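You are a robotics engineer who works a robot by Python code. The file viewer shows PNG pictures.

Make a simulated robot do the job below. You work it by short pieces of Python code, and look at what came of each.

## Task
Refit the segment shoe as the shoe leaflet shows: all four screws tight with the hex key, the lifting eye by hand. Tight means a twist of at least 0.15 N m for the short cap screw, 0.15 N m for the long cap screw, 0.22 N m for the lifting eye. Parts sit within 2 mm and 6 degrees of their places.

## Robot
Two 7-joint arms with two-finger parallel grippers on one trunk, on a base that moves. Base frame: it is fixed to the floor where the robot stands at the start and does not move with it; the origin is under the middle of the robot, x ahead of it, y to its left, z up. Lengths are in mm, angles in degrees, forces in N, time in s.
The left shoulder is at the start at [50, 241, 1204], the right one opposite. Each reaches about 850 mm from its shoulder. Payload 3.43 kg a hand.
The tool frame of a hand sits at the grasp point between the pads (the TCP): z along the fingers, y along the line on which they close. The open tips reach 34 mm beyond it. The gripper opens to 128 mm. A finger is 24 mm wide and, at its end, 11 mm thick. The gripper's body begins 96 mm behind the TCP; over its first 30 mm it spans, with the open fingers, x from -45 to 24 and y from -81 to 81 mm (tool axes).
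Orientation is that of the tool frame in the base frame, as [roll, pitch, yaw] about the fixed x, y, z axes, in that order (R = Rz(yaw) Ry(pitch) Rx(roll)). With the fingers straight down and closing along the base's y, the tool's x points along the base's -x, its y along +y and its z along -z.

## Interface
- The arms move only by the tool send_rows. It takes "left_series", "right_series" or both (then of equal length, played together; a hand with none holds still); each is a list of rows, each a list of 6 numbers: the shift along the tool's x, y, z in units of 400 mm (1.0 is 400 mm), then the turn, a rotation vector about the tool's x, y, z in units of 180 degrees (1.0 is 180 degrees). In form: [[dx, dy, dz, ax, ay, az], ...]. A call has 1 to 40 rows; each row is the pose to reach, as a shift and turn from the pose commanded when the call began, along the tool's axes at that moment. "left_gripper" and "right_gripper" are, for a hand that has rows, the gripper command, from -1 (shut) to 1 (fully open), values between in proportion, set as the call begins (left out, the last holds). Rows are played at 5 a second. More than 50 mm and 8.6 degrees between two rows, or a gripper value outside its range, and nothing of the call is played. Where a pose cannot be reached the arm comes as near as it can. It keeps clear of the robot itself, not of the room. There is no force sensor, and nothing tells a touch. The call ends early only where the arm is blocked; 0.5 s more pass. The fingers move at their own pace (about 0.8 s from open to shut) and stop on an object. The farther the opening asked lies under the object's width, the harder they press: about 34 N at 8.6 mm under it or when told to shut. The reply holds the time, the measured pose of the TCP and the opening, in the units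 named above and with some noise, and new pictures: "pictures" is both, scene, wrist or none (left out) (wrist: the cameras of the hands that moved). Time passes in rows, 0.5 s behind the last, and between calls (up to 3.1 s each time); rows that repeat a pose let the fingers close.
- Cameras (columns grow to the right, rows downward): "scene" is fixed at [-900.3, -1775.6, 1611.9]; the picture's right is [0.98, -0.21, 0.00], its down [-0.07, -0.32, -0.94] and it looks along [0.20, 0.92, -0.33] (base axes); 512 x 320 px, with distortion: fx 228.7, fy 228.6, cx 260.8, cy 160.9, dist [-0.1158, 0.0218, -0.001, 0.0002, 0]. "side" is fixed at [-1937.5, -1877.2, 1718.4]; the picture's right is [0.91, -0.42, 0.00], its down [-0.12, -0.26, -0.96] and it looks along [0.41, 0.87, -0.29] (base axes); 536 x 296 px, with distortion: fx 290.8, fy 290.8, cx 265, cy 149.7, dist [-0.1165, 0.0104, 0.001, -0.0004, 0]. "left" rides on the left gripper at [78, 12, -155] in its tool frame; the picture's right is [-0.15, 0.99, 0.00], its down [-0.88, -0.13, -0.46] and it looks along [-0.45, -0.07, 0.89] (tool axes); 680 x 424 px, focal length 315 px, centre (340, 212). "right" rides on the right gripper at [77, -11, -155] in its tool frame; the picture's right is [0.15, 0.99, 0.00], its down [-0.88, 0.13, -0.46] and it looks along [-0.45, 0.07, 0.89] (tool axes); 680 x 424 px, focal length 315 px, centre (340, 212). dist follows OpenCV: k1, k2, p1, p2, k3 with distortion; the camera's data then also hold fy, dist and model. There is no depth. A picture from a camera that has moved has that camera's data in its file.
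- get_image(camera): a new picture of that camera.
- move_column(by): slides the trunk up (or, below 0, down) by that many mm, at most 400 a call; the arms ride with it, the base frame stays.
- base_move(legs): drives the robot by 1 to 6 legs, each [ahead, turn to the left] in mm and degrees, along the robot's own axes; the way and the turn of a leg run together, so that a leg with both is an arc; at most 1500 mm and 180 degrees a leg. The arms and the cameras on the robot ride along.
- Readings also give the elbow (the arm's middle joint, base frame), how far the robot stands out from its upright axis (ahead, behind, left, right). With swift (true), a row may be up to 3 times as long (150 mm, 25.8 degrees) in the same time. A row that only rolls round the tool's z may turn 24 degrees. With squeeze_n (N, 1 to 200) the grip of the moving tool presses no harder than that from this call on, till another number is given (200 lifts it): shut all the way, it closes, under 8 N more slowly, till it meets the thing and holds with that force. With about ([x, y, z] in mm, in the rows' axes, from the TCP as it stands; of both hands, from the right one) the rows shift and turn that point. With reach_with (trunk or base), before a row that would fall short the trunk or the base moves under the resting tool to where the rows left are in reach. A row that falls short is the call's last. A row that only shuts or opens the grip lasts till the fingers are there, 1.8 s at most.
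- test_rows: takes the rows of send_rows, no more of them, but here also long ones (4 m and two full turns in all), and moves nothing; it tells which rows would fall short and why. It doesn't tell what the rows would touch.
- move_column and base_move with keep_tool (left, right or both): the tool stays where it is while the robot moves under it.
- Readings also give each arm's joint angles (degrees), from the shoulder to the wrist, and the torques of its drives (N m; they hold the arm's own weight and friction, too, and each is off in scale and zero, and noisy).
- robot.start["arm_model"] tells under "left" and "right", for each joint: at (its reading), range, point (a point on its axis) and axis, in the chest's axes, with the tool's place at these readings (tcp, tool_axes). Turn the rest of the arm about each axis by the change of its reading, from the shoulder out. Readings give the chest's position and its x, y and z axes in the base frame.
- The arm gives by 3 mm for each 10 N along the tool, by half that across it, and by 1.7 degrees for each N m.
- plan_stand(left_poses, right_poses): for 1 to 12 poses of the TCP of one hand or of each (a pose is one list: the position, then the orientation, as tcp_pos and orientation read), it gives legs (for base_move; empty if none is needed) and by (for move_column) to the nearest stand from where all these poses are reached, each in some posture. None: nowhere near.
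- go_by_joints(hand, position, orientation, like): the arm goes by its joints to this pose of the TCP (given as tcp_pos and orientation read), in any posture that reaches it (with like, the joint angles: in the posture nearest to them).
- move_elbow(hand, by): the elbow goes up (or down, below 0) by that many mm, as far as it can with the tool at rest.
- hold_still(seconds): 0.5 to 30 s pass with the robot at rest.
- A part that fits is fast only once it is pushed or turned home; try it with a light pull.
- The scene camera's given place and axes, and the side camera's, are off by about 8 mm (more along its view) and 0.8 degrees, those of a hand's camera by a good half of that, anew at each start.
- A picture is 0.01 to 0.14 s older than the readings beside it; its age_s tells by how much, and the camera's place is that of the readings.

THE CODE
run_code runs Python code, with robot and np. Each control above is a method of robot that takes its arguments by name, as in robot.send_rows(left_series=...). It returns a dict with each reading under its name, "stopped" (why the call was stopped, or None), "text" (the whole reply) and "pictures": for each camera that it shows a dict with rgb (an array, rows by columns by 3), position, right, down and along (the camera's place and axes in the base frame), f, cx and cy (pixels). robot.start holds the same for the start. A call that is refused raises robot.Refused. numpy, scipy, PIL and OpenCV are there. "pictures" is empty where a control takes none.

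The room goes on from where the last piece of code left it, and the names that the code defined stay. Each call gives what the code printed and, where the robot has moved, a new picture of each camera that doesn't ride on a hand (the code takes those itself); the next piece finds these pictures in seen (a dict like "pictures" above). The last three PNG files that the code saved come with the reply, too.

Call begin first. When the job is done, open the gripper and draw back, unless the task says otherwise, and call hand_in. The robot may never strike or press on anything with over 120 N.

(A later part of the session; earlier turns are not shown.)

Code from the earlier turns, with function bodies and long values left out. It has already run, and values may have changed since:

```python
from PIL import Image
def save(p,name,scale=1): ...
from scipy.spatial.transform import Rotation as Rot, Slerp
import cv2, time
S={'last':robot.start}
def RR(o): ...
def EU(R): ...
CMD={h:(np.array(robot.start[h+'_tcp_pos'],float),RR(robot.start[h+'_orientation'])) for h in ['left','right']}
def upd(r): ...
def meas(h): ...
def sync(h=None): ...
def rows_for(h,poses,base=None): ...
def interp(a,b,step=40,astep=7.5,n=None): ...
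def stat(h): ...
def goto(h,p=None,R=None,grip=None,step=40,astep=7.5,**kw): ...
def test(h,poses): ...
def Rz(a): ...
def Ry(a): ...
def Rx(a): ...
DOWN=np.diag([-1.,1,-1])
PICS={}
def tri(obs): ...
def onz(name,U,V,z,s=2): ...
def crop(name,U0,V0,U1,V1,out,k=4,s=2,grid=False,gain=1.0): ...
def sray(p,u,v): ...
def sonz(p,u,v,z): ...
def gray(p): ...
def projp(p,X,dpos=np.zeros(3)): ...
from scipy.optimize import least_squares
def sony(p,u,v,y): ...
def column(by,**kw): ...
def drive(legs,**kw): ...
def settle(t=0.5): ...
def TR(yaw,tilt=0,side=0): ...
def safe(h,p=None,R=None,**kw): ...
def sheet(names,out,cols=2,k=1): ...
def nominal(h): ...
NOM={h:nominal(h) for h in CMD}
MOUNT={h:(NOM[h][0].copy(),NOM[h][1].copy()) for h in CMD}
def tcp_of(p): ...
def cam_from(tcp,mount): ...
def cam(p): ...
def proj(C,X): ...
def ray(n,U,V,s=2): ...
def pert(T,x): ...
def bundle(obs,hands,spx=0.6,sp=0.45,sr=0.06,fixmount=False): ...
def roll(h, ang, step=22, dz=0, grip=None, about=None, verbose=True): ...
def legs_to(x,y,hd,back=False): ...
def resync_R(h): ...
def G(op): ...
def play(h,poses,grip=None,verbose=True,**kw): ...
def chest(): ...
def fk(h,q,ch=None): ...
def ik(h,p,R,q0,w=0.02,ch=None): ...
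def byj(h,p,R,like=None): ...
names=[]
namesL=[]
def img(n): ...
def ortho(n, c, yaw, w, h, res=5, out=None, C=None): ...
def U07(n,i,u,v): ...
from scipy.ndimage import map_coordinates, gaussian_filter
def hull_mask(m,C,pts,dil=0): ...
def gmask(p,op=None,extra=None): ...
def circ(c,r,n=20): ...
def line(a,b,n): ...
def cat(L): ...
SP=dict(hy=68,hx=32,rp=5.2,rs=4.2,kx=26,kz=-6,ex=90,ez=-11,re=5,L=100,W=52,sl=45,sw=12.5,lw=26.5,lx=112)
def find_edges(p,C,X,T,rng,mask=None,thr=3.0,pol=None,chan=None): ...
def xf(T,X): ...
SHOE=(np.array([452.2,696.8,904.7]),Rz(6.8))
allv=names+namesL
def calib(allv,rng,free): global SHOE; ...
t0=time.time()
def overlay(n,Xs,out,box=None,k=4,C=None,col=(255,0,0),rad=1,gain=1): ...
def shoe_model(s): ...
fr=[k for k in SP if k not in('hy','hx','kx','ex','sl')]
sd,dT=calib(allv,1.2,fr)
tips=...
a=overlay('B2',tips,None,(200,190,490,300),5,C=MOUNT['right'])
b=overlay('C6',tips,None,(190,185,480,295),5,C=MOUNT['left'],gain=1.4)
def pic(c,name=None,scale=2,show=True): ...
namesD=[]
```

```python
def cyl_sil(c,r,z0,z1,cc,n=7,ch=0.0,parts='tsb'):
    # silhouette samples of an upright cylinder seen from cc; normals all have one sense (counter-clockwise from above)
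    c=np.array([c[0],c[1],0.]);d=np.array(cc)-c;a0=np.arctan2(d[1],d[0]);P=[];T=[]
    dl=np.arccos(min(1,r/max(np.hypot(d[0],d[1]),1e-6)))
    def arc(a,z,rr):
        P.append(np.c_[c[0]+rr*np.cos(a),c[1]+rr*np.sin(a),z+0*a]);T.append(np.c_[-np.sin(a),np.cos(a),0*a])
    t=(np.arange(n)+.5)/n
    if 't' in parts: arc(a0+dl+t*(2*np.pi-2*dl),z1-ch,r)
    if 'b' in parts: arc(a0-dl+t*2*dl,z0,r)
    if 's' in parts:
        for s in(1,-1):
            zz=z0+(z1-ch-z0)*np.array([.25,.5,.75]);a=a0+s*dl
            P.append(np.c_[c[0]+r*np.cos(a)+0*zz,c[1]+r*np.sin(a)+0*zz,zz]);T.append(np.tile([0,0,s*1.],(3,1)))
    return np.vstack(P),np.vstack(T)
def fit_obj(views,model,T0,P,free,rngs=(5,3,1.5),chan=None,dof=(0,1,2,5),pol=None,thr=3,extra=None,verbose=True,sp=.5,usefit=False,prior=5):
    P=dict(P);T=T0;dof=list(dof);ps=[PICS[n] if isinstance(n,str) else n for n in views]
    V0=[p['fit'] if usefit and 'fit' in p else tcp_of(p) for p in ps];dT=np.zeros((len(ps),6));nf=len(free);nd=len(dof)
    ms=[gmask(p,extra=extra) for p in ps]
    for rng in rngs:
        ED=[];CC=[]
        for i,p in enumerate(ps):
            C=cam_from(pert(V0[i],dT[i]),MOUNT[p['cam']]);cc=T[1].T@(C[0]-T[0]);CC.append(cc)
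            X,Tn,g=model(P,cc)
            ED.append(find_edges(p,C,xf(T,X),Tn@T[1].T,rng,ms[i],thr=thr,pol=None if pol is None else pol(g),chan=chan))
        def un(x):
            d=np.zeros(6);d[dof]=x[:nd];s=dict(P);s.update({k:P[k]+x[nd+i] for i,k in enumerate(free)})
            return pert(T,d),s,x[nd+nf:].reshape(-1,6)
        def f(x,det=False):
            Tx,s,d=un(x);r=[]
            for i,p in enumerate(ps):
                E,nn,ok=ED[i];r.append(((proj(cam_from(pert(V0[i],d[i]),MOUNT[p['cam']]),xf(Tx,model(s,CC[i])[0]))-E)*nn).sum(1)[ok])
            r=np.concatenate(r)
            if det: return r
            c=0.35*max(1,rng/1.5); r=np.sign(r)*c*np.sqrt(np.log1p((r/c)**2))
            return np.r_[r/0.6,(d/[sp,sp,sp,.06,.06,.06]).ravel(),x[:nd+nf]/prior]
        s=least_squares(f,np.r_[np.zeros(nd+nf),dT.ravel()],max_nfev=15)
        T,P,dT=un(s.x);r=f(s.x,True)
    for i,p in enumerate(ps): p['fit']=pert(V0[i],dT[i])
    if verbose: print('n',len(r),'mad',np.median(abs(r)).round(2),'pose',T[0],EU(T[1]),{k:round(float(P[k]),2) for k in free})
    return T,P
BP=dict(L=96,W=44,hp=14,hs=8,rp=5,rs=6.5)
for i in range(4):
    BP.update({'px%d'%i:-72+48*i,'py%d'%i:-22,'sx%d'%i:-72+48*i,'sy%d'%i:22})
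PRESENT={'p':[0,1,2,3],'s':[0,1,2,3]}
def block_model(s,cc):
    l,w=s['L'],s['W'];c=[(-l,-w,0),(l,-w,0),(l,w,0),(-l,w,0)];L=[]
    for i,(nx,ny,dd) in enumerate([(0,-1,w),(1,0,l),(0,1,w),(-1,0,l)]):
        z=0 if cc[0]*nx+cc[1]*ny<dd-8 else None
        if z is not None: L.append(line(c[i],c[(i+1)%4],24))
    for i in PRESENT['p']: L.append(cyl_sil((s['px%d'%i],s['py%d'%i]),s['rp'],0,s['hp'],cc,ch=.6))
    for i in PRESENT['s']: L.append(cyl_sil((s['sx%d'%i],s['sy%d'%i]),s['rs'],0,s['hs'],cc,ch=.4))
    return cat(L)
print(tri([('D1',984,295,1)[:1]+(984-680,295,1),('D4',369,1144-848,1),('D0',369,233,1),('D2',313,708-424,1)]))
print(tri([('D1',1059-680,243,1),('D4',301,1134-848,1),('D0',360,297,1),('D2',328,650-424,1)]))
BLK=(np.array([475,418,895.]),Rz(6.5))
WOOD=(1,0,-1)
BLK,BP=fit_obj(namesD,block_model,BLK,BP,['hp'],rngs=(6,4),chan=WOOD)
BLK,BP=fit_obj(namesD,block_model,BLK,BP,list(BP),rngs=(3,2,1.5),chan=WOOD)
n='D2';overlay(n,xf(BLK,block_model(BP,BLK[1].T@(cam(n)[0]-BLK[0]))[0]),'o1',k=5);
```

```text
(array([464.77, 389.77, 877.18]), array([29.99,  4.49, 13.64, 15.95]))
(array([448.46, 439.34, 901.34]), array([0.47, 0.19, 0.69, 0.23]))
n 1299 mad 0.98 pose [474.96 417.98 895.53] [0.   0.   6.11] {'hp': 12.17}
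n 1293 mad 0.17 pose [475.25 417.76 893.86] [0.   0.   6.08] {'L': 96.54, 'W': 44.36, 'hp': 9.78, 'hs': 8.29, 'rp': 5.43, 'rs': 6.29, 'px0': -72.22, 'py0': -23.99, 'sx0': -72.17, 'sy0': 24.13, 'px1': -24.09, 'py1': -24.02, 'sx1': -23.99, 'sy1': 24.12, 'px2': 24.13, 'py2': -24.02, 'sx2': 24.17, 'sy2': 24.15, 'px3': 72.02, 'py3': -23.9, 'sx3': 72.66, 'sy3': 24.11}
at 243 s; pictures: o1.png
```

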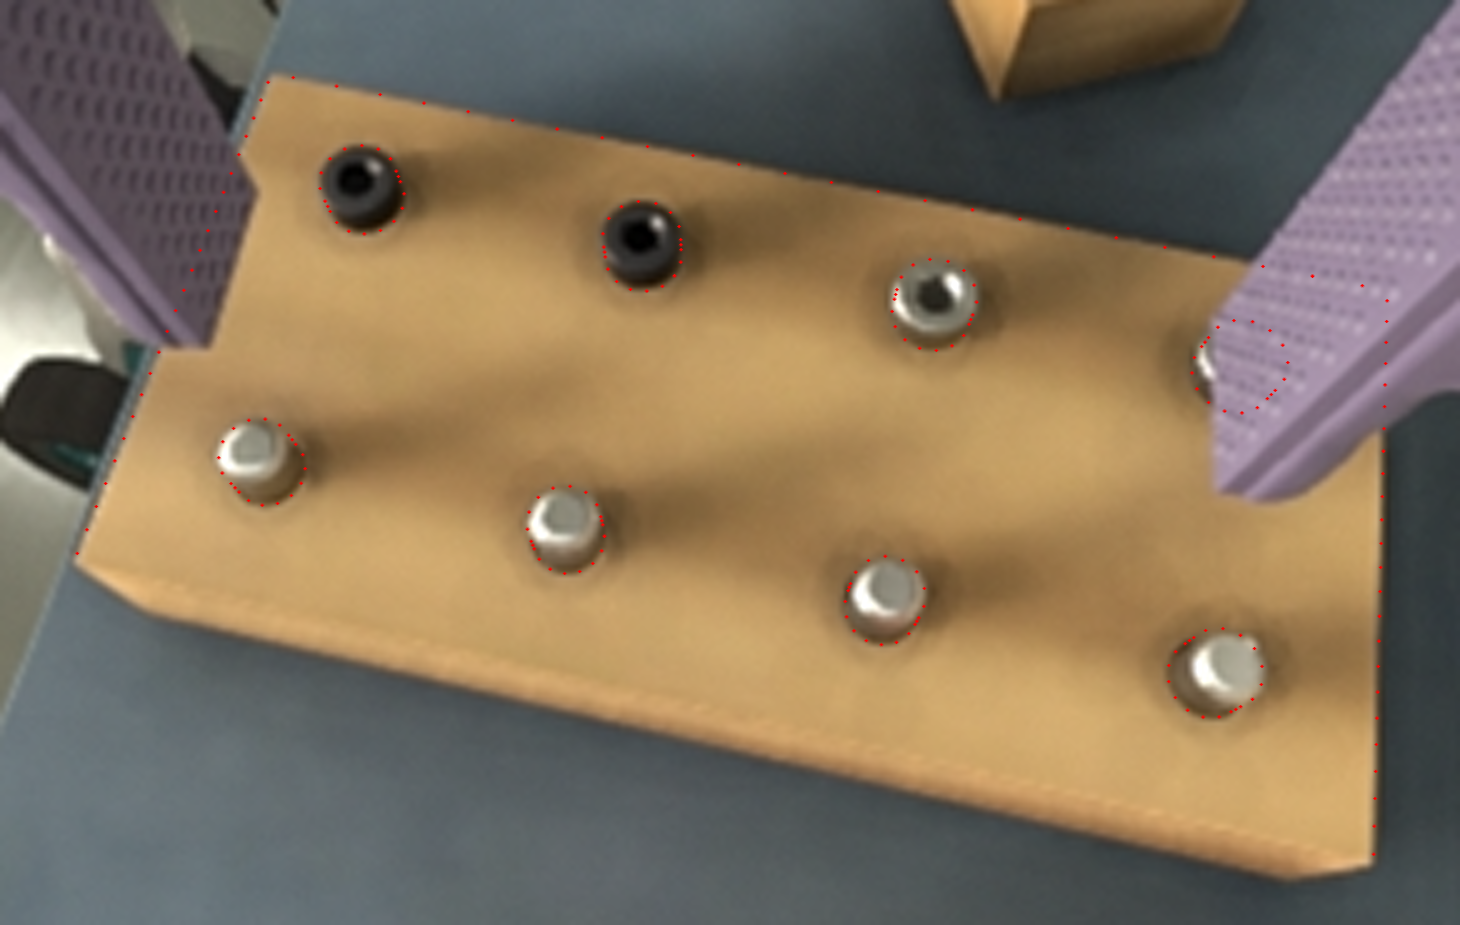

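```python
def SW(x,y,z=0): return xf(SHOE,[x,y,z])[0]
SY=EU(SHOE[1])[2]
for yaw in (SY-90,SY-70):
  for q0 in ([100,60,-85,118,-74,100,-150],[100,60,-85,118,-30,60,150],[70,60,-50,118,-30,60,-160]):
    q,e=ik('left',SW(0,185,33),TR(yaw,52),q0);print(round(yaw),q.round(),round(e,1),fk('left',q)[2][3].round())
tp=(SW(0,200,110),TR(SY-90,52))
print(test('left',interp(CMD['left'],tp,60,15)+[(SW(0,185,33),tp[1])]))
```

```text
-83 [ 108.   59. -146.  129. -127.    1. -171.] 74.0 [ 256. 1227. 1246.]
-83 [  76.   73. -100.  118.  -54.   38.  111.] 0.0 [ 196. 1255. 1180.]
-83 [ 108.   59. -146.  129. -127.    1. -171.] 74.0 [ 256. 1227. 1246.]
-63 [ 112.   70. -146.  133. -119.    8. -171.] 13.3 [ 204. 1252. 1238.]
-63 [  77.   79. -105.  131.  -90.   21.  154.] 0.0 [ 166. 1263. 1186.]
-63 [ 112.   70. -146.  133. -119.    8. -171.] 13.3 [ 204. 1252. 1238.]
left hand would fall short: row 5, 6, 7, 8 (row 5: joint 7 at its end (1 is at the shoulder); short by 17.0 mm and 14.0 degrees; another posture of the arm reaches the last pose; with reach_with the robot looks for a place from which the rows are in reach)
at 243 s; pictures: scene, side
```

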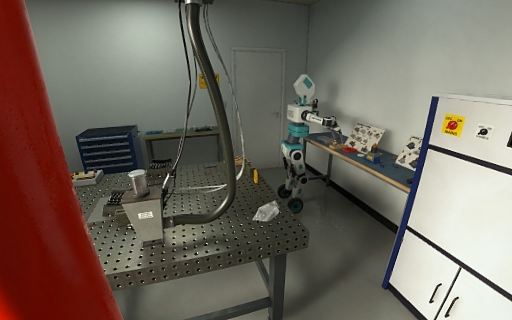

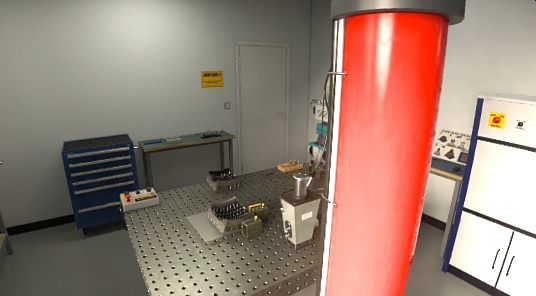

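```python
print('wall foot',onz('g4',48,550,0,1.5),onz('g4',80,432,0,1.5))
safe('left',[420,980,1080],TR(7))
roll('left',-255)
safe('left',SW(0,230,130),TR(SY-90,30))
safe('left',SW(0,200,80),TR(SY-90,52))
safe('left',SW(0,185,35),TR(SY-90,52),step=15)
settle();pic('left','o1',scale=2);print(S['last']['left_elbow'])
```

```text
wall foot [ 439.67 2065.52    0.  ] [ 737.27 2097.37    0.  ]
left t 243.7 pos [ 421.2  980.9 1080.6] ori [ 179.9   -0.1 -173. ] err [1.2 0.9 0.6] [ 0.09  0.11 -0.  ] open 128.2 q [ 104.    59.7  -84.8  119.6  -75.   101.5 -113.2]
left t 247.0 pos [ 423.8  980.6 1082. ] ori [-179.9    0.    82.4] err [3.8 0.6 2. ] [0.01 0.1  0.4 ] open 128.2 q [ 119.6   58.9 -102.4  119.1  -70.4   94.3  139.7]
left t 248.5 pos [ 427.9  925.  1036.8] ori [179.9  30.1  96.7] err [3.32 0.   2.84] [-0.09 -0.1   0.13] open 128.2 q [ 106.6   72.2 -101.4  123.   -65.2   66.6  141.5]
left t 249.5 pos [429.9 897.  986.2] ori [179.7  52.   96.3] err [1.73 1.75 2.27] [ 0.02 -0.18 -0.08] open 128.2 q [  89.    77.1 -103.3  120.1  -50.    44.8  113.6]
left t 250.7 pos [431.1 880.7 939.6] ori [179.7  52.   96.3] err [1.08 0.29 0.68] [ 0.02 -0.18 -0.08] open 128.2 q [  83.    72.4 -106.7  117.6  -51.2   37.3  109. ]
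[202.0, 1255.2, 1189.2]
at 251 s; pictures: scene, side, o1.png
```

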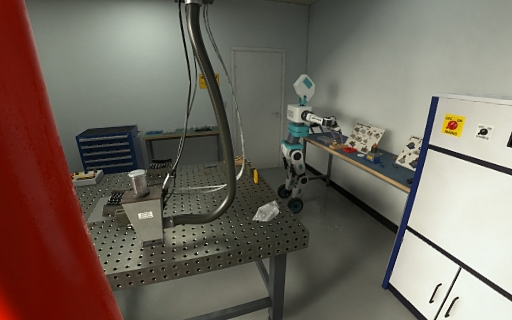

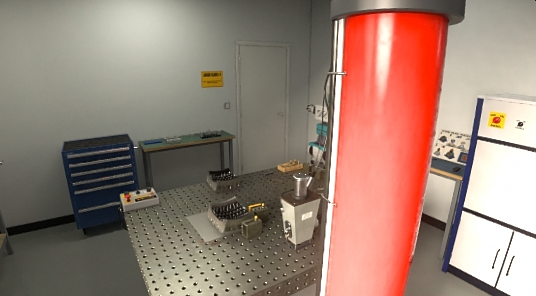

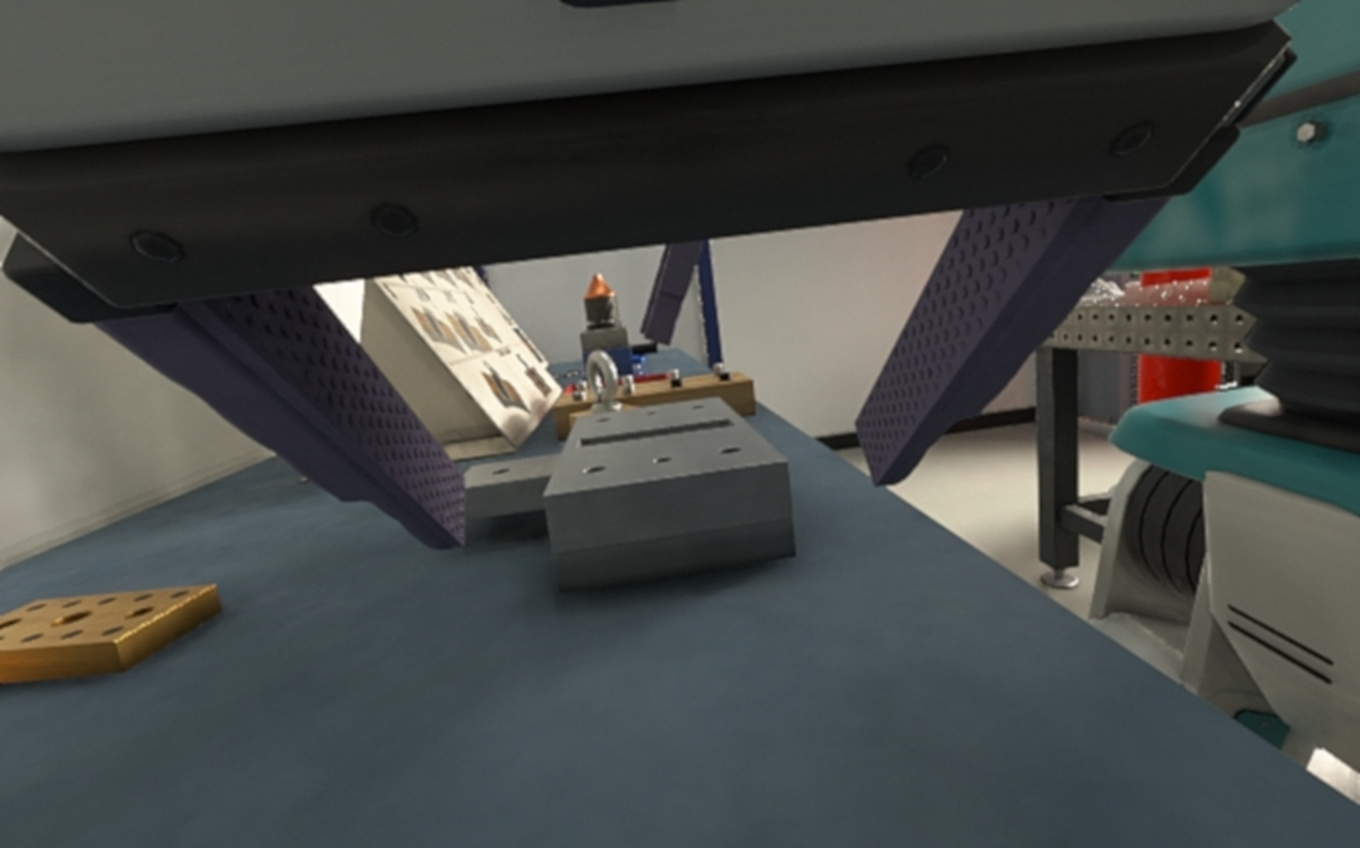

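```python
def loc_block(p,extra=None):
    fit_obj([p],block_model,BLK,BP,[],rngs=(3,1.5),chan=WOOD,dof=(),verbose=False,sp=1.0,extra=extra); return p['fit']
SHOE_USE=None
def shoe_m(s,cc):
    X,T,g=shoe_model(s)
    if SHOE_USE is not None:
        k=np.isin(g,SHOE_USE);X,T,g=X[k],T[k],g[k]
    return X,T,g
def loc_shoe(p,extra=None,verbose=False):
    fit_obj([p],shoe_m,SHOE,SP,[],rngs=(3,1.3),dof=(),pol=lambda g:np.where(g<9,1,0),verbose=verbose,sp=1.0,extra=extra); return p['fit']
def look(h,loc,name='last',**kw):
    p=pic(h,name,show=False); return loc(p,**kw)
def rerr(Rt,Rm): return np.degrees(Rot.from_matrix(Rt@Rm.T).as_rotvec())
def nudge(h,d,dr=None,n=2,**kw):
    p,R=CMD[h]
    if dr is not None: R=Rot.from_rotvec(np.radians(dr)).as_matrix()@R
    ps=interp(CMD[h],(p+np.array(d,float),R),step=5,astep=3)
    return play(h,ps+[ps[-1]]*(n-1),verbose=False,**kw)
def servo(h,p,R,loc,tol=.3,tolz=.6,tolr=.25,it=8,off=np.zeros(3),verbose=True,**kw):
    log=[]
    for i in range(it+1):
        T=look(h,loc,**kw); e=np.array(p)-(T[0]+T[1]@off); er=rerr(R,T[1]); log.append(e)
        if np.linalg.norm(e[:2])<tol and abs(e[2])<tolz and np.linalg.norm(er)<tolr: break
        if i==it: break
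        if np.linalg.norm(er)<tolr*.8: er=er*0
        Q=Rot.from_rotvec(np.radians(er)).as_matrix()
        nudge(h,e*0.9-(Q@T[1]@off-T[1]@off),er)
    if verbose: print('servo',' '.join(str(x.round(1)) for x in log),'rot',er)
    return T
def BW(x,y,z=0): return xf(BLK,[x,y,z])[0]
BY=EU(BLK[1])[2]
TIP=33.5
def show(n,out,box=(220,150,460,330),k=4,X=None,gain=1,C=None):
    return overlay(n,np.zeros((1,3))+1e4 if X is None else X,out,box,k,gain=gain,C=C)
pp=BW(BP['px0'],BP['py0'])
resync_R('right')
safe('right',pp+[0,0,80],TR(BY),grip=G(24))
goto('right',pp+[0,0,TIP+18],step=10,verbose=False)
servo('right',pp+[0,0,TIP+18],TR(BY),loc_block)
show('last','o1',box=(160,100,520,424),k=3,X=xf(BLK,block_model(BP,BLK[1].T@(cam('last')[0]-BLK[0]))[0]));
```

```text
right t 252.5 pos [404.3 387.9 972.5] ori [ 179.8    0.1 -173.5] err [-1.67  1.64 -1.36] [ 0.21 -0.08  0.42] open 24.8 q [  78.4   81.6  -77.6  127.8  -90.7   91.6 -138.5]
servo [1.6 0.4 1.8] [-0.7 -0.4 -0.1] [ 0.2 -0.8 -0.1] [ 0.3 -0.6 -0.1] [-0.7  0.3  0.1] [-0.7  0.2 -0.1] [ 0.1 -0.3 -0.2] [ 0.   0.1 -0.3] [-0.5  0.4  0.8] rot [-0.23 -0.4   0.21]
at 258 s; pictures: scene, side, o1.png
```

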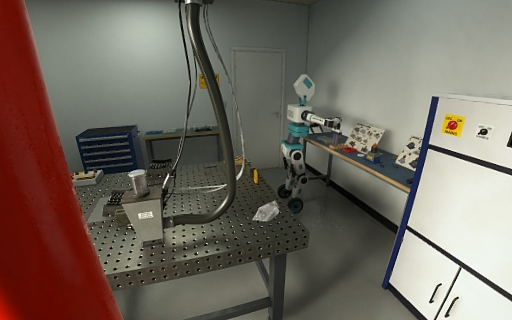

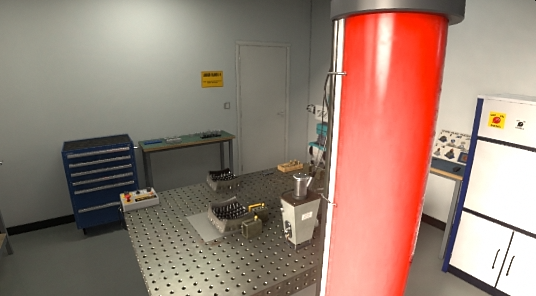

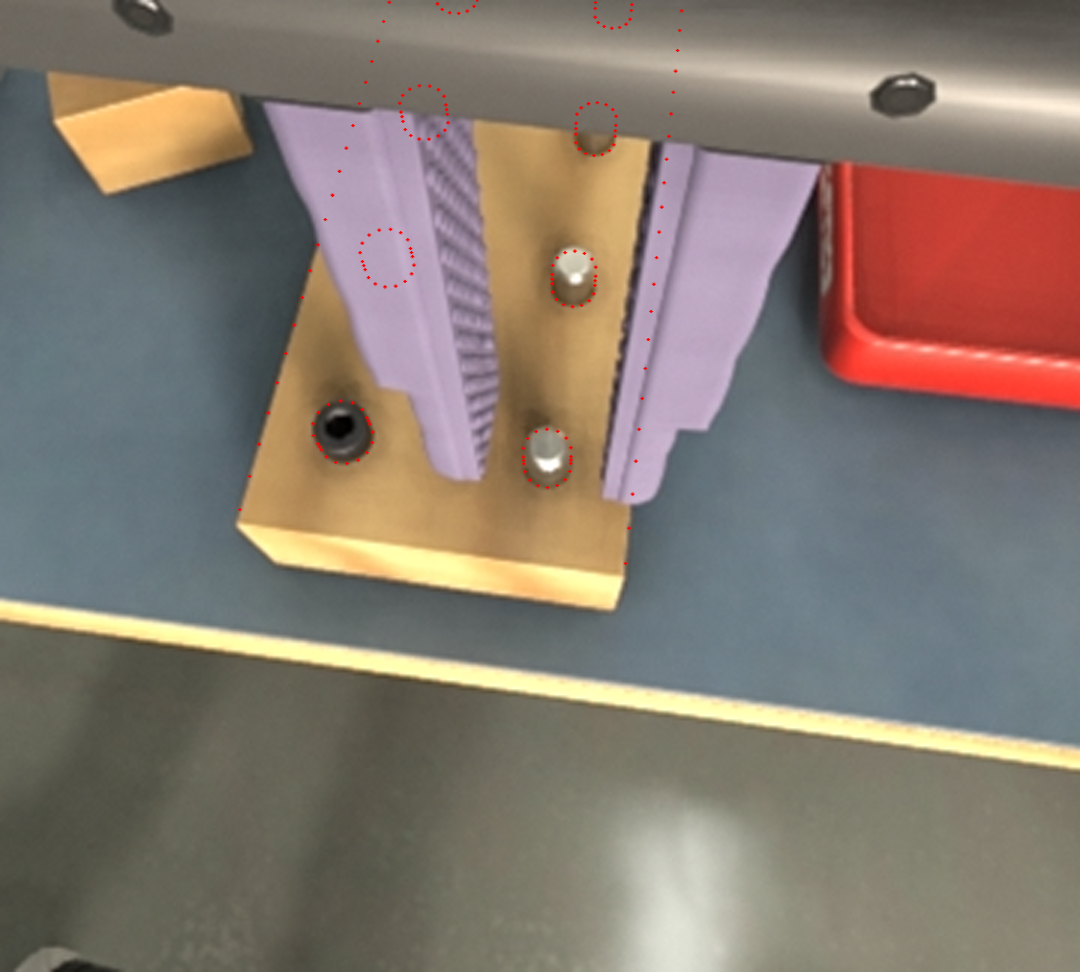

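```python
def servo(h,p,R,loc,tol=.35,tolz=.7,tolr=.35,it=8,off=np.zeros(3),verbose=True,nrot=2,gain=.85,**kw):
    log=[]
    for i in range(it+1):
        T=look(h,loc,**kw); e=np.array(p)-(T[0]+T[1]@off); er=rerr(R,T[1]); log.append(e)
        rok=np.linalg.norm(er)<tolr or i>=nrot
        if np.linalg.norm(e[:2])<tol and abs(e[2])<tolz and rok: break
        if i==it: break
        d=er*0 if rok else er*.8
        Q=Rot.from_rotvec(np.radians(d)).as_matrix()
        nudge(h,e*gain-(Q@T[1]@off-T[1]@off),d)
    if verbose: print('servo',' '.join(str(x.round(1)) for x in log),'rot',er)
    return T
def grip(h,op,n=5,**kw):
    r=play(h,[CMD[h]]*n,grip=G(op),verbose=False,**kw); print('opening',S['last'][h+'_opening']); return r
nudge('right',[0,0,-16])
T=servo('right',pp+[0,0,TIP+2],TR(BY),loc_block)
a=show('last',None,box=(280,170,410,300),k=5)
grip('right',0,7)
T1=look('right',loc_block,'gp');print('pin base in tool',T1[1].T@(pp-T1[0]),'before',T[1].T@(pp-T[0]))
b=show('gp',None,box=(280,170,410,300),k=5)
Image.fromarray(np.hstack([a,b])).save('o1.png')
nudge('right',[0,0,6]);stat('right')
nudge('right',[0,0,34]);stat('right')
PRESENT['p'].remove(0)
look('right',loc_block,'gq');show('gq','o2',box=(240,170,450,330),k=5);
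```

```text
servo [-0.1  0.6 -0.6] [ 0.  -0.3  0.4] rot [-0.16  0.13  0.16]
opening 8.3
pin base in tool [ 0.1  -0.29 34.84] before [ 0.11 -0.36 35.08]
right t 262.4 pos [406.3 386.7 934.2] ori [ 179.8    0.1 -174.1] err [ 0.33  1.01 -1.69] [ 0.22 -0.04  0.21] open 8.3 q [  73.2   81.2  -80.1  127.1  -96.    86.1 -138.2]
right t 264.2 pos [404.8 386.6 968.2] ori [ 179.8    0.1 -174.1] err [-1.17  0.91 -1.69] [ 0.22 -0.04  0.21] open 8.3 q [  76.5   81.7  -76.4  127.8  -91.4   91.2 -138.1]
at 264 s; pictures: scene, side, o1.png, o2.png
```

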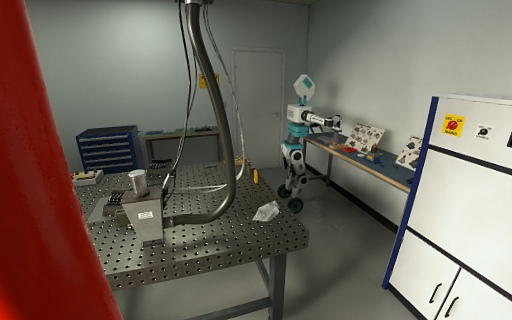

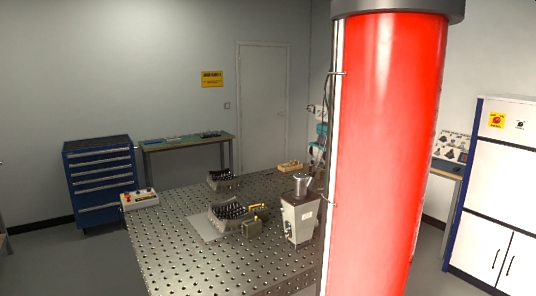

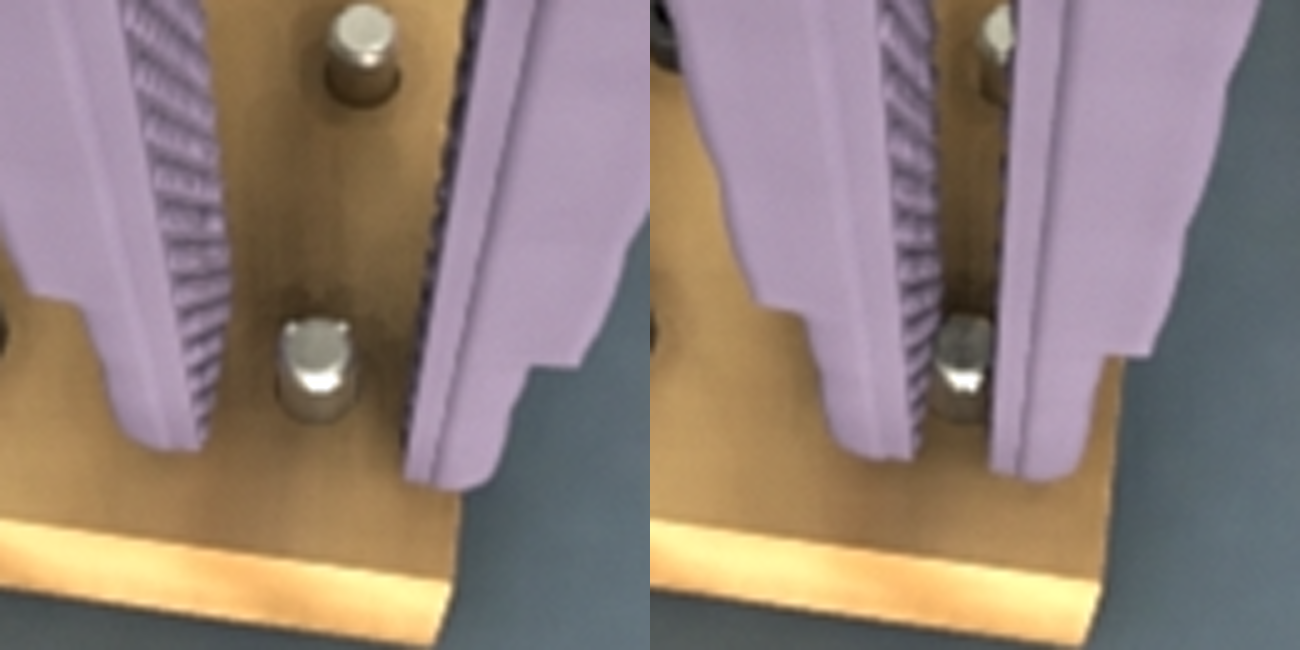

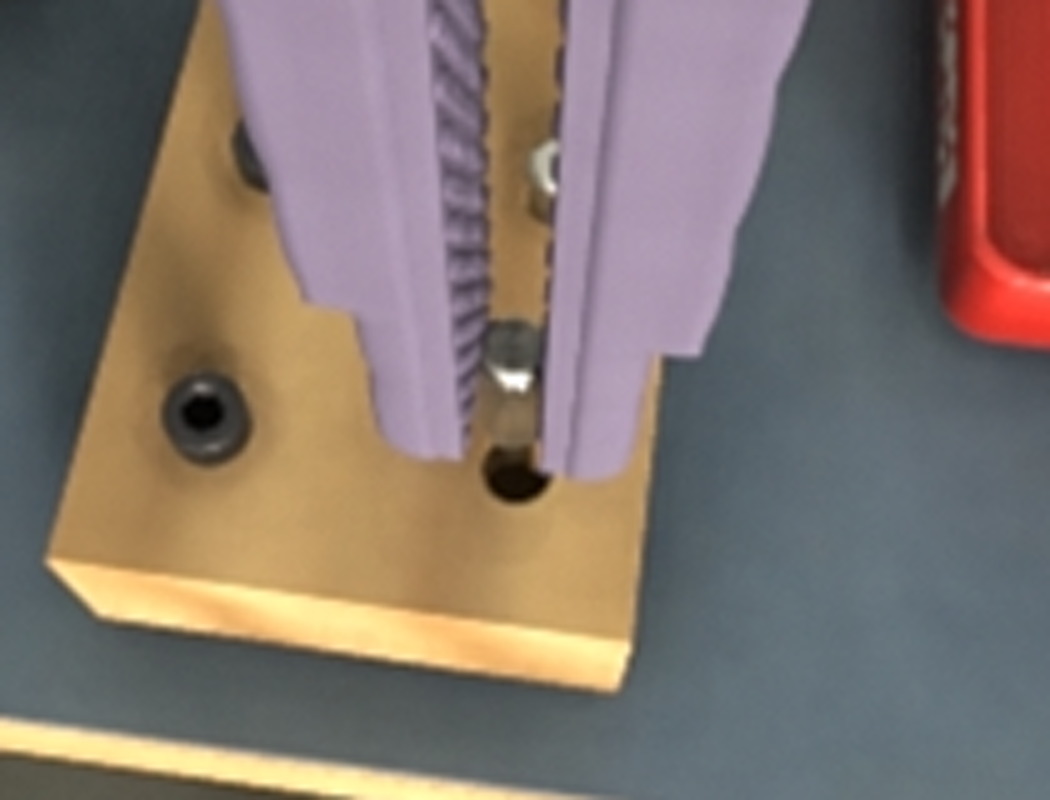

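```python
goto('right',pp+[0,0,120],verbose=False)
safe('right',SW(-10,68,110),TR(SY))
goto('right',SW(-10,68,70),step=10);settle()
T=look('right',loc_shoe,'pr',verbose=True)
pl=pic('left','pl',show=False);loc_shoe(pl,verbose=True)
def cylpts(x,y,r,zs,n=16): return np.vstack([circ((x,y,z),r,n)[0] for z in zs])
Xp=xf(T,cylpts(0.1,0,5,[23,53]))
u=proj(cam('pl'),xf(T,[0,0,40]))[0]
a=overlay('pl',np.vstack([Xp,xf(T,[(x,16,33.5) for x in (-12,0,12)]),xf(SHOE,shoe_model(SP)[0])]),'o1',box=(u[0]-70,u[1]-45,u[0]+70,u[1]+65),k=8,gain=1.4)
show('pr','o2',box=(150,130,680,424),k=2.5,X=xf(SHOE,shoe_model(SP)[0]));
```

```text
right t 267.6 pos [ 432.8  763.5 1012.8] ori [ 179.9    0.2 -173.2] err [-0.57  0.55 -1.  ] [ 0.12 -0.19  0.18] open 8.3 q [ 89.3   8.  -82.1  98.5 -89.7  97.7 -94.4]
right t 268.7 pos [432.7 762.2 972.6] ori [ 179.8    0.2 -173.2] err [-0.78 -0.79 -1.2 ] [ 0.22 -0.18  0.18] open 8.3 q [ 85.6   8.8 -85.6  99.5 -93.8  94.1 -94.5]
n 230 mad 0.11 pose [451.45 696.68 903.77] [ 0.05 -0.16  6.62] {}
n 267 mad 0.23 pose [451.45 696.68 903.77] [ 0.05 -0.16  6.62] {}
at 269 s; pictures: scene, side, o1.png, o2.png
```

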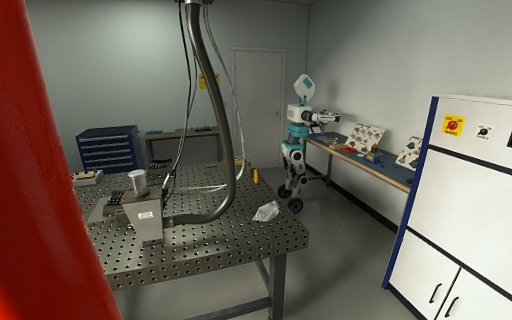

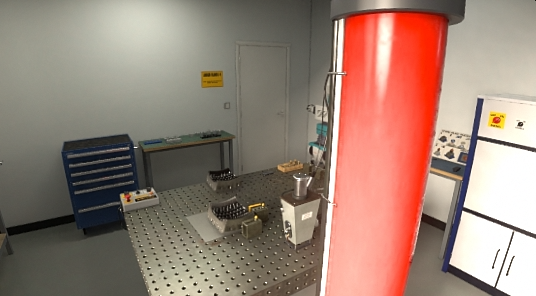

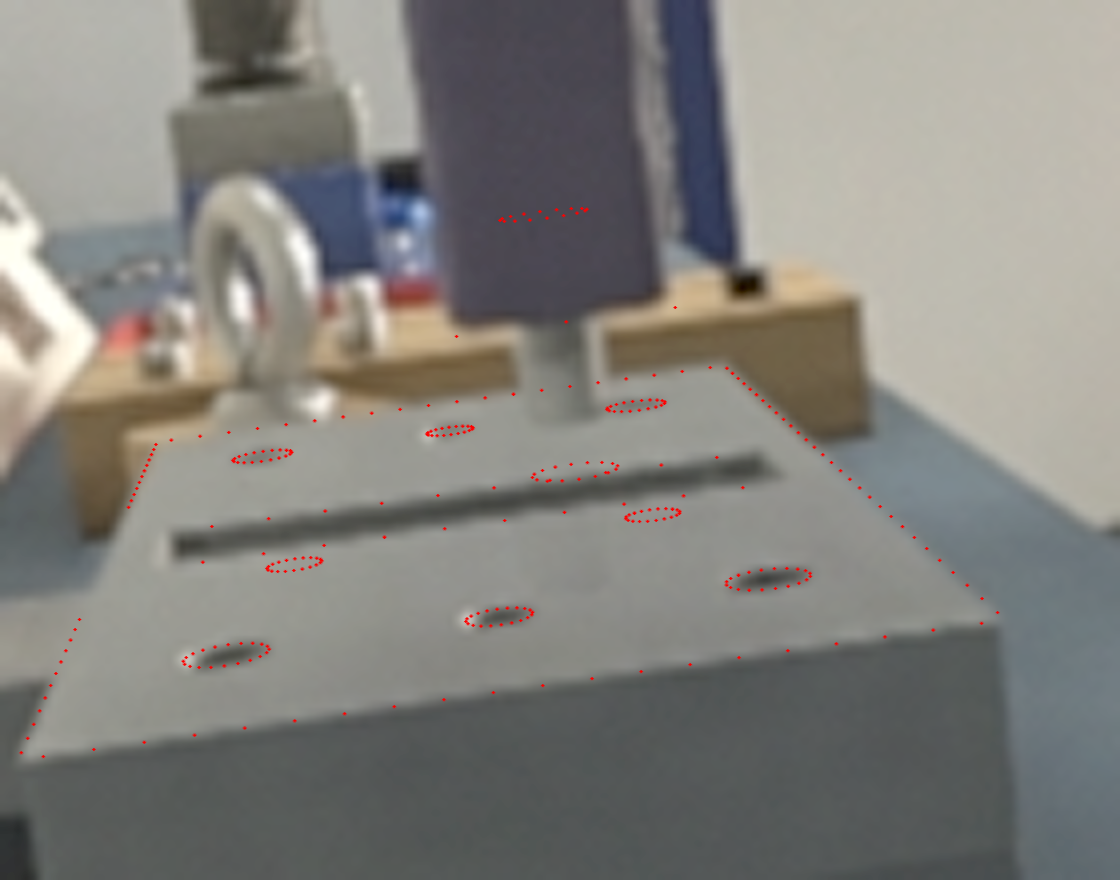

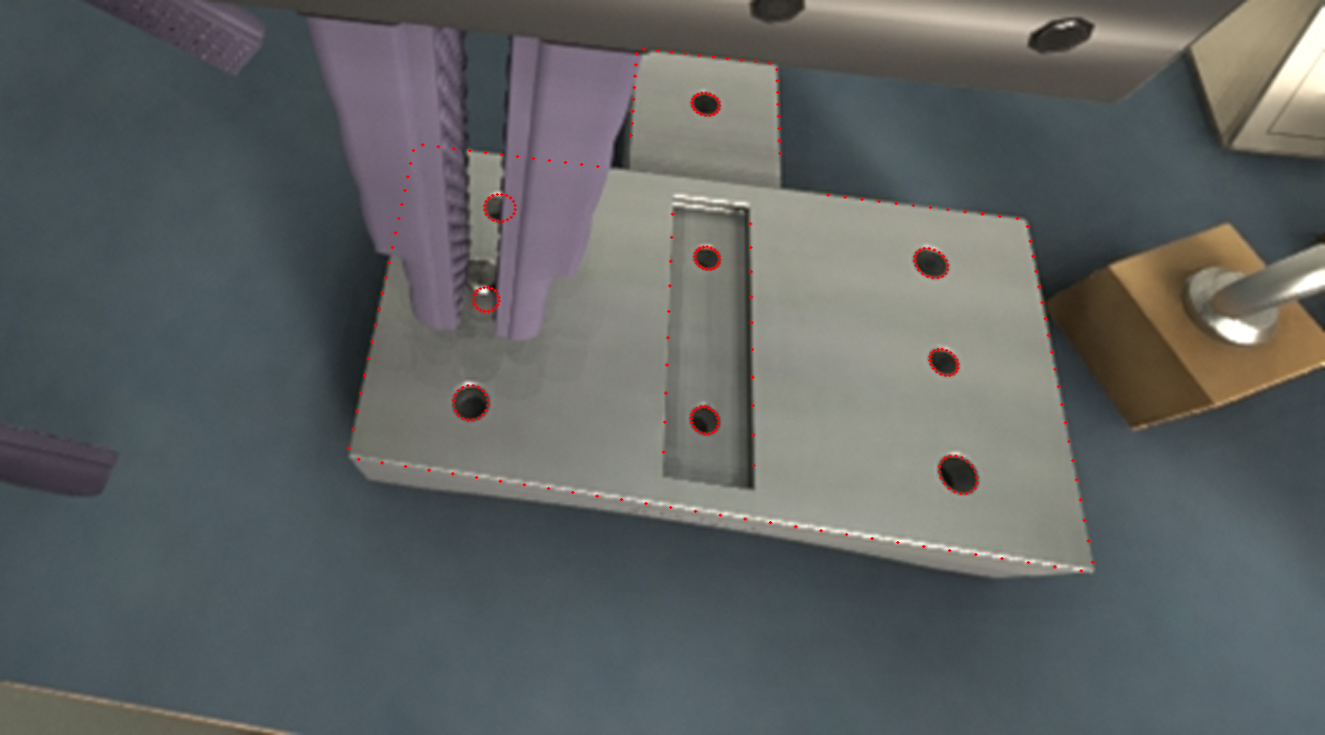

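```python
def toS(X): return SHOE[1].T@(np.array(X)-SHOE[0])
RS=SHOE[1]@DOWN
def lower(h,steps,off,loc=loc_shoe,hold_xy=None,maxlag=5,**kw):
    T=look(h,loc,**kw);z0=(T[0]+T[1]@off)[2];tot=0
    for s in steps:
        d=np.array([0,0,-s],float)
        if hold_xy is not None:
            e=np.array(hold_xy)[:2]-(T[0]+T[1]@off)[:2]
            if np.linalg.norm(e)>.3: d[:2]=e*.6
        nudge(h,d);tot+=s
        T=look(h,loc,**kw);tip=T[0]+T[1]@off;lag=tot-(z0-tip[2])
        print('  down %.1f tip'%tot,toS(tip),'lag %.1f'%lag,'rot',rerr(T[1],CMD[h][1]),'tq',np.array(S['last'][h+'_joint torques']))
        if lag>maxlag: break
    return T
off=np.array([0.1,-0.1,47.])
H=SW(32,-68,0)
goto('right',SW(32,-68,70),RS,verbose=False)
goto('right',SW(32,-68,53),RS,step=8,verbose=False)
servo('right',H+[0,0,2.5],RS,loc_shoe,off=off,tol=.3)
T=lower('right',[2,2,2,2],off,hold_xy=H,maxlag=3)
def both(out='o1',off=np.array([0,0,40.]),X=None,k=6,w=55):
    pl=pic('left','pl',show=False);T=PICS['last'].get('fit') or tcp_of(PICS['last']);c=xf(T,off)
    u=proj(cam('pl'),c)[0];v=proj(cam('last'),c)[0]
    u=np.clip(u,[w,w],[680-w,424-w]).astype(int);v=np.clip(v,[w,w],[680-w,424-w]).astype(int)
    a=show('pl',None,box=(u[0]-w,u[1]-w,u[0]+w,u[1]+w),k=k,gain=1.3,X=X);b=show('last',None,box=(v[0]-w,v[1]-w,v[0]+w,v[1]+w),k=k,X=X)
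    Image.fromarray(np.hstack([a,b])).save(out+'.png')
both()
```

```text
servo [ 0.9 -1.4 -4.6] [ 0.2 -0.2 -1.4] [ 0.5 -0.4 -0.3] [ 0.5 -0.3  0.9] [ 0.5 -0.4  0.9] [-0.4 -0.  -0. ] [-0.3  0.9  0. ] [-0.3  0.9  0. ] [0.7 0.7 0.1] rot [-0.15 -0.03 -0.14]
  down 2.0 tip [ 31.5  -67.8    0.32] lag -0.1 rot [0.17 0.03 0.15] tq [14.05 -1.    7.69 -0.41  0.09  0.11  0.27]
  down 4.0 tip [ 31.68 -67.68  -0.52] lag 1.1 rot [0.12 0.02 0.17] tq [13.9  -0.72  7.52 -0.29  0.22  0.1   0.18]
  down 6.0 tip [ 32.19 -68.06  -3.86] lag -0.3 rot [0.13 0.13 0.18] tq [13.95 -1.33  7.9  -0.68  0.11  0.01  0.17]
  down 8.0 tip [ 32.22 -67.97  -5.03] lag 0.6 rot [0.14 0.03 0.17] tq [13.96 -0.51  8.03 -0.17  0.15  0.06  0.21]
at 278 s; pictures: scene, side, o1.png
```

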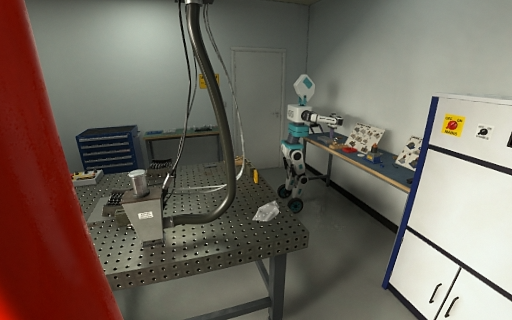

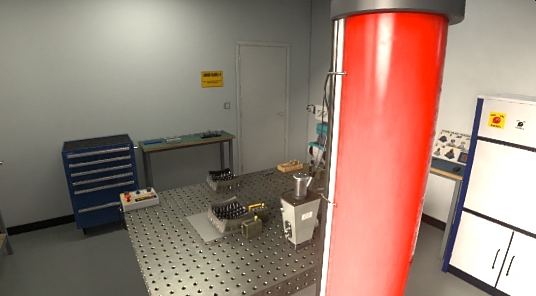

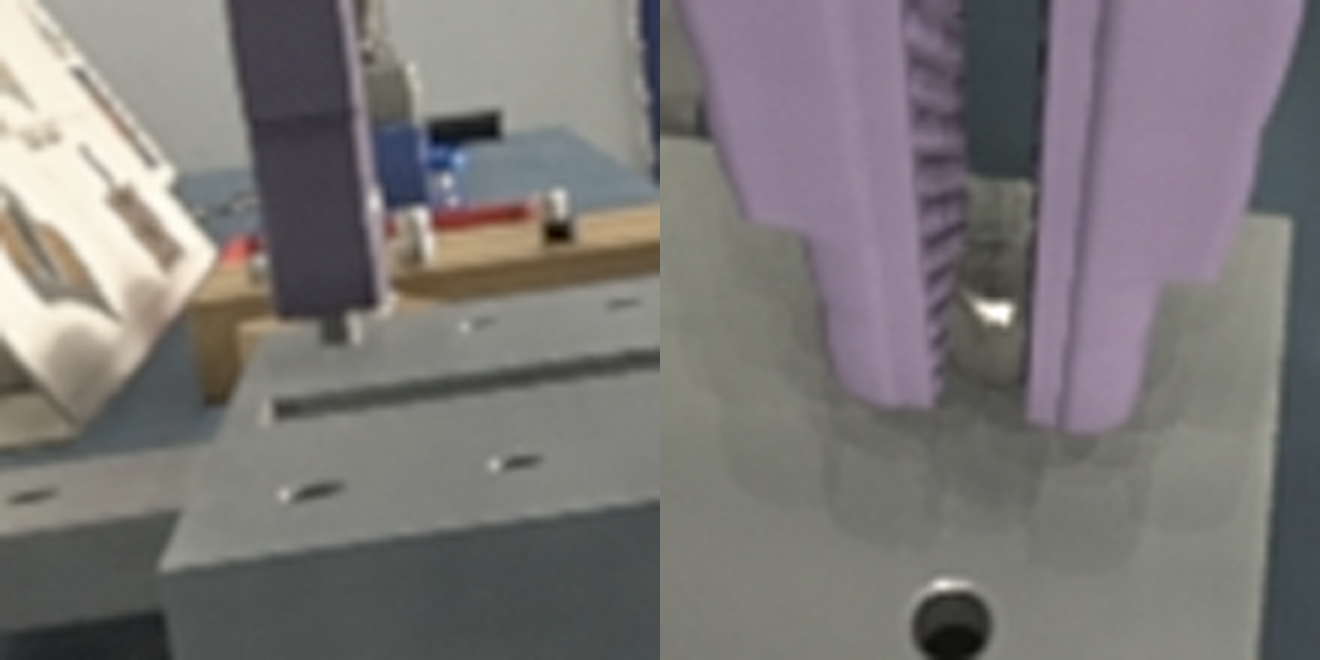

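```python
def jac(h):
    p,R,pts,ax=fk(h,S['last'][h+'_joint angles'])
    return np.array([np.r_[np.cross(a,(p-c)/1000),a] for a,c in zip(ax,pts)])
def tq(h): return np.array(S['last'][h+'_joint torques'])
def force(h,t0):
    J=jac(h);w=np.array([1,1,1.5,1.5,4,4,4])
    return -np.linalg.lstsq(J[:,:3]*w[:,None],(tq(h)-t0)*w,rcond=None)[0]   # force on the tool
def lower(h,steps,off,loc=loc_shoe,hold_xy=None,maxlag=5,t0=None,maxf=40,**kw):
    T=look(h,loc,**kw);z0=(T[0]+T[1]@off)[2];tot=0
    if t0 is None: t0=tq(h)
    for s in steps:
        d=np.array([0,0,-s],float)
        if hold_xy is not None:
            e=np.array(hold_xy)[:2]-(T[0]+T[1]@off)[:2]
            if np.linalg.norm(e)>.3: d[:2]=e*.6
        nudge(h,d);tot+=s
        T=look(h,loc,**kw);tip=T[0]+T[1]@off;lag=tot-(z0-tip[2]);F=force(h,t0)
        print('  down %.1f tip'%tot,toS(tip).round(1),'lag %.1f'%lag,'F',F.round(0))
        if lag>maxlag or F[2]>maxf: break
    return T
T=lower('right',[2,2,2,1.5,1.5,1.5,1.5,1.5,1.5],off,maxlag=5)
both()
```

```text
down 2.0 tip [ 32.2 -68.2  -8.1] lag -1.0 F [-0.  0. -1.]
  down 4.0 tip [ 32.2 -68.2  -9.7] lag -0.6 F [-2.  0.  2.]
  down 6.0 tip [ 32.2 -68.  -11.6] lag -0.6 F [-3. -1.  1.]
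  down 7.5 tip [ 32.2 -68.  -12.4] lag 0.1 F [-4. -2.  3.]
  down 9.0 tip [ 32.2 -68.  -12.3] lag 1.7 F [-2. -0.  5.]
  down 10.5 tip [ 32.2 -68.  -12.4] lag 3.2 F [-3. -3. 10.]
  down 12.0 tip [ 32.2 -68.  -12.4] lag 4.6 F [-3. -1. 11.]
  down 13.5 tip [ 32.2 -68.  -12.4] lag 6.1 F [-4. -2. 16.]
at 282 s; pictures: scene, side, o1.png
```

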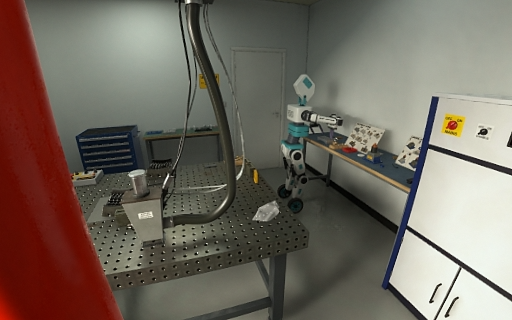

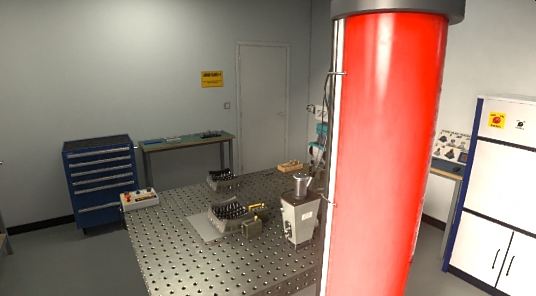

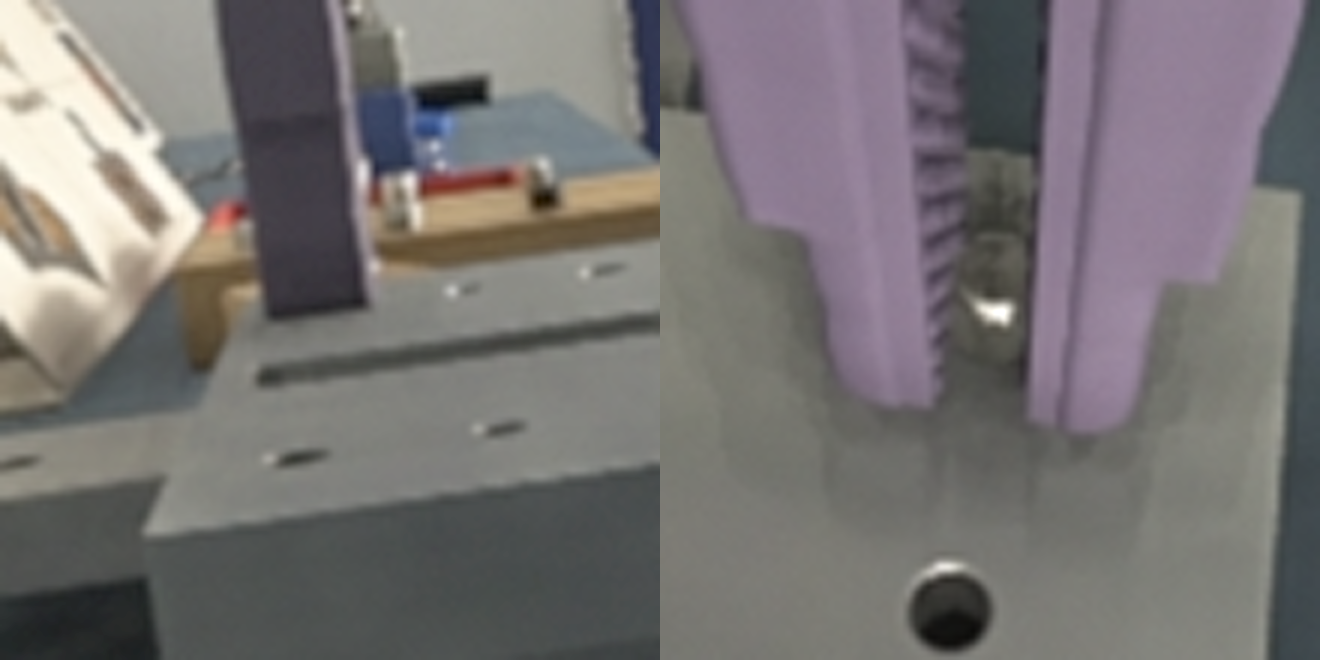

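```python
nudge('right',[0,0,5]);grip('right',22,3)
nudge('right',[0,0,20]);grip('right',0,5)
tipo=np.array([0,0,34.])
servo('right',SW(32,-68,16),RS,loc_shoe,off=tipo,tol=1,tolz=1)
T=lower('right',[2,2,2,2,2,2,2,2],tipo,maxlag=9)
nudge('right',[0,0,12]);nudge('right',[0,0,25]);grip('right',24,3)
look('right',loc_shoe);both(off=np.array([0,0,60.]))
```

```text
opening 22.5
opening 0.1
servo [-0.6 -0.3 -3.3] [ 0.2 -0.4 -0.4] rot [ 0.12 -0.07 -0.12]
  down 2.0 tip [ 31.7 -68.4  13.7] lag -0.7 F [-0. -0.  0.]
  down 4.0 tip [ 31.6 -68.2  12.6] lag 0.3 F [-0. -0.  0.]
  down 6.0 tip [ 31.8 -68.   12.5] lag 2.1 F [-1. -2.  7.]
  down 8.0 tip [ 31.7 -68.1  12.6] lag 4.3 F [-2. -2. 11.]
  down 10.0 tip [ 31.8 -68.   12.5] lag 6.2 F [-2. -3. 15.]
  down 12.0 tip [ 31.8 -68.2  12.5] lag 8.1 F [-2. -3. 16.]
  down 14.0 tip [ 31.8 -68.2  12.5] lag 10.1 F [-2. -3. 20.]
opening 24.0
at 294 s; pictures: scene, side, o1.png
```

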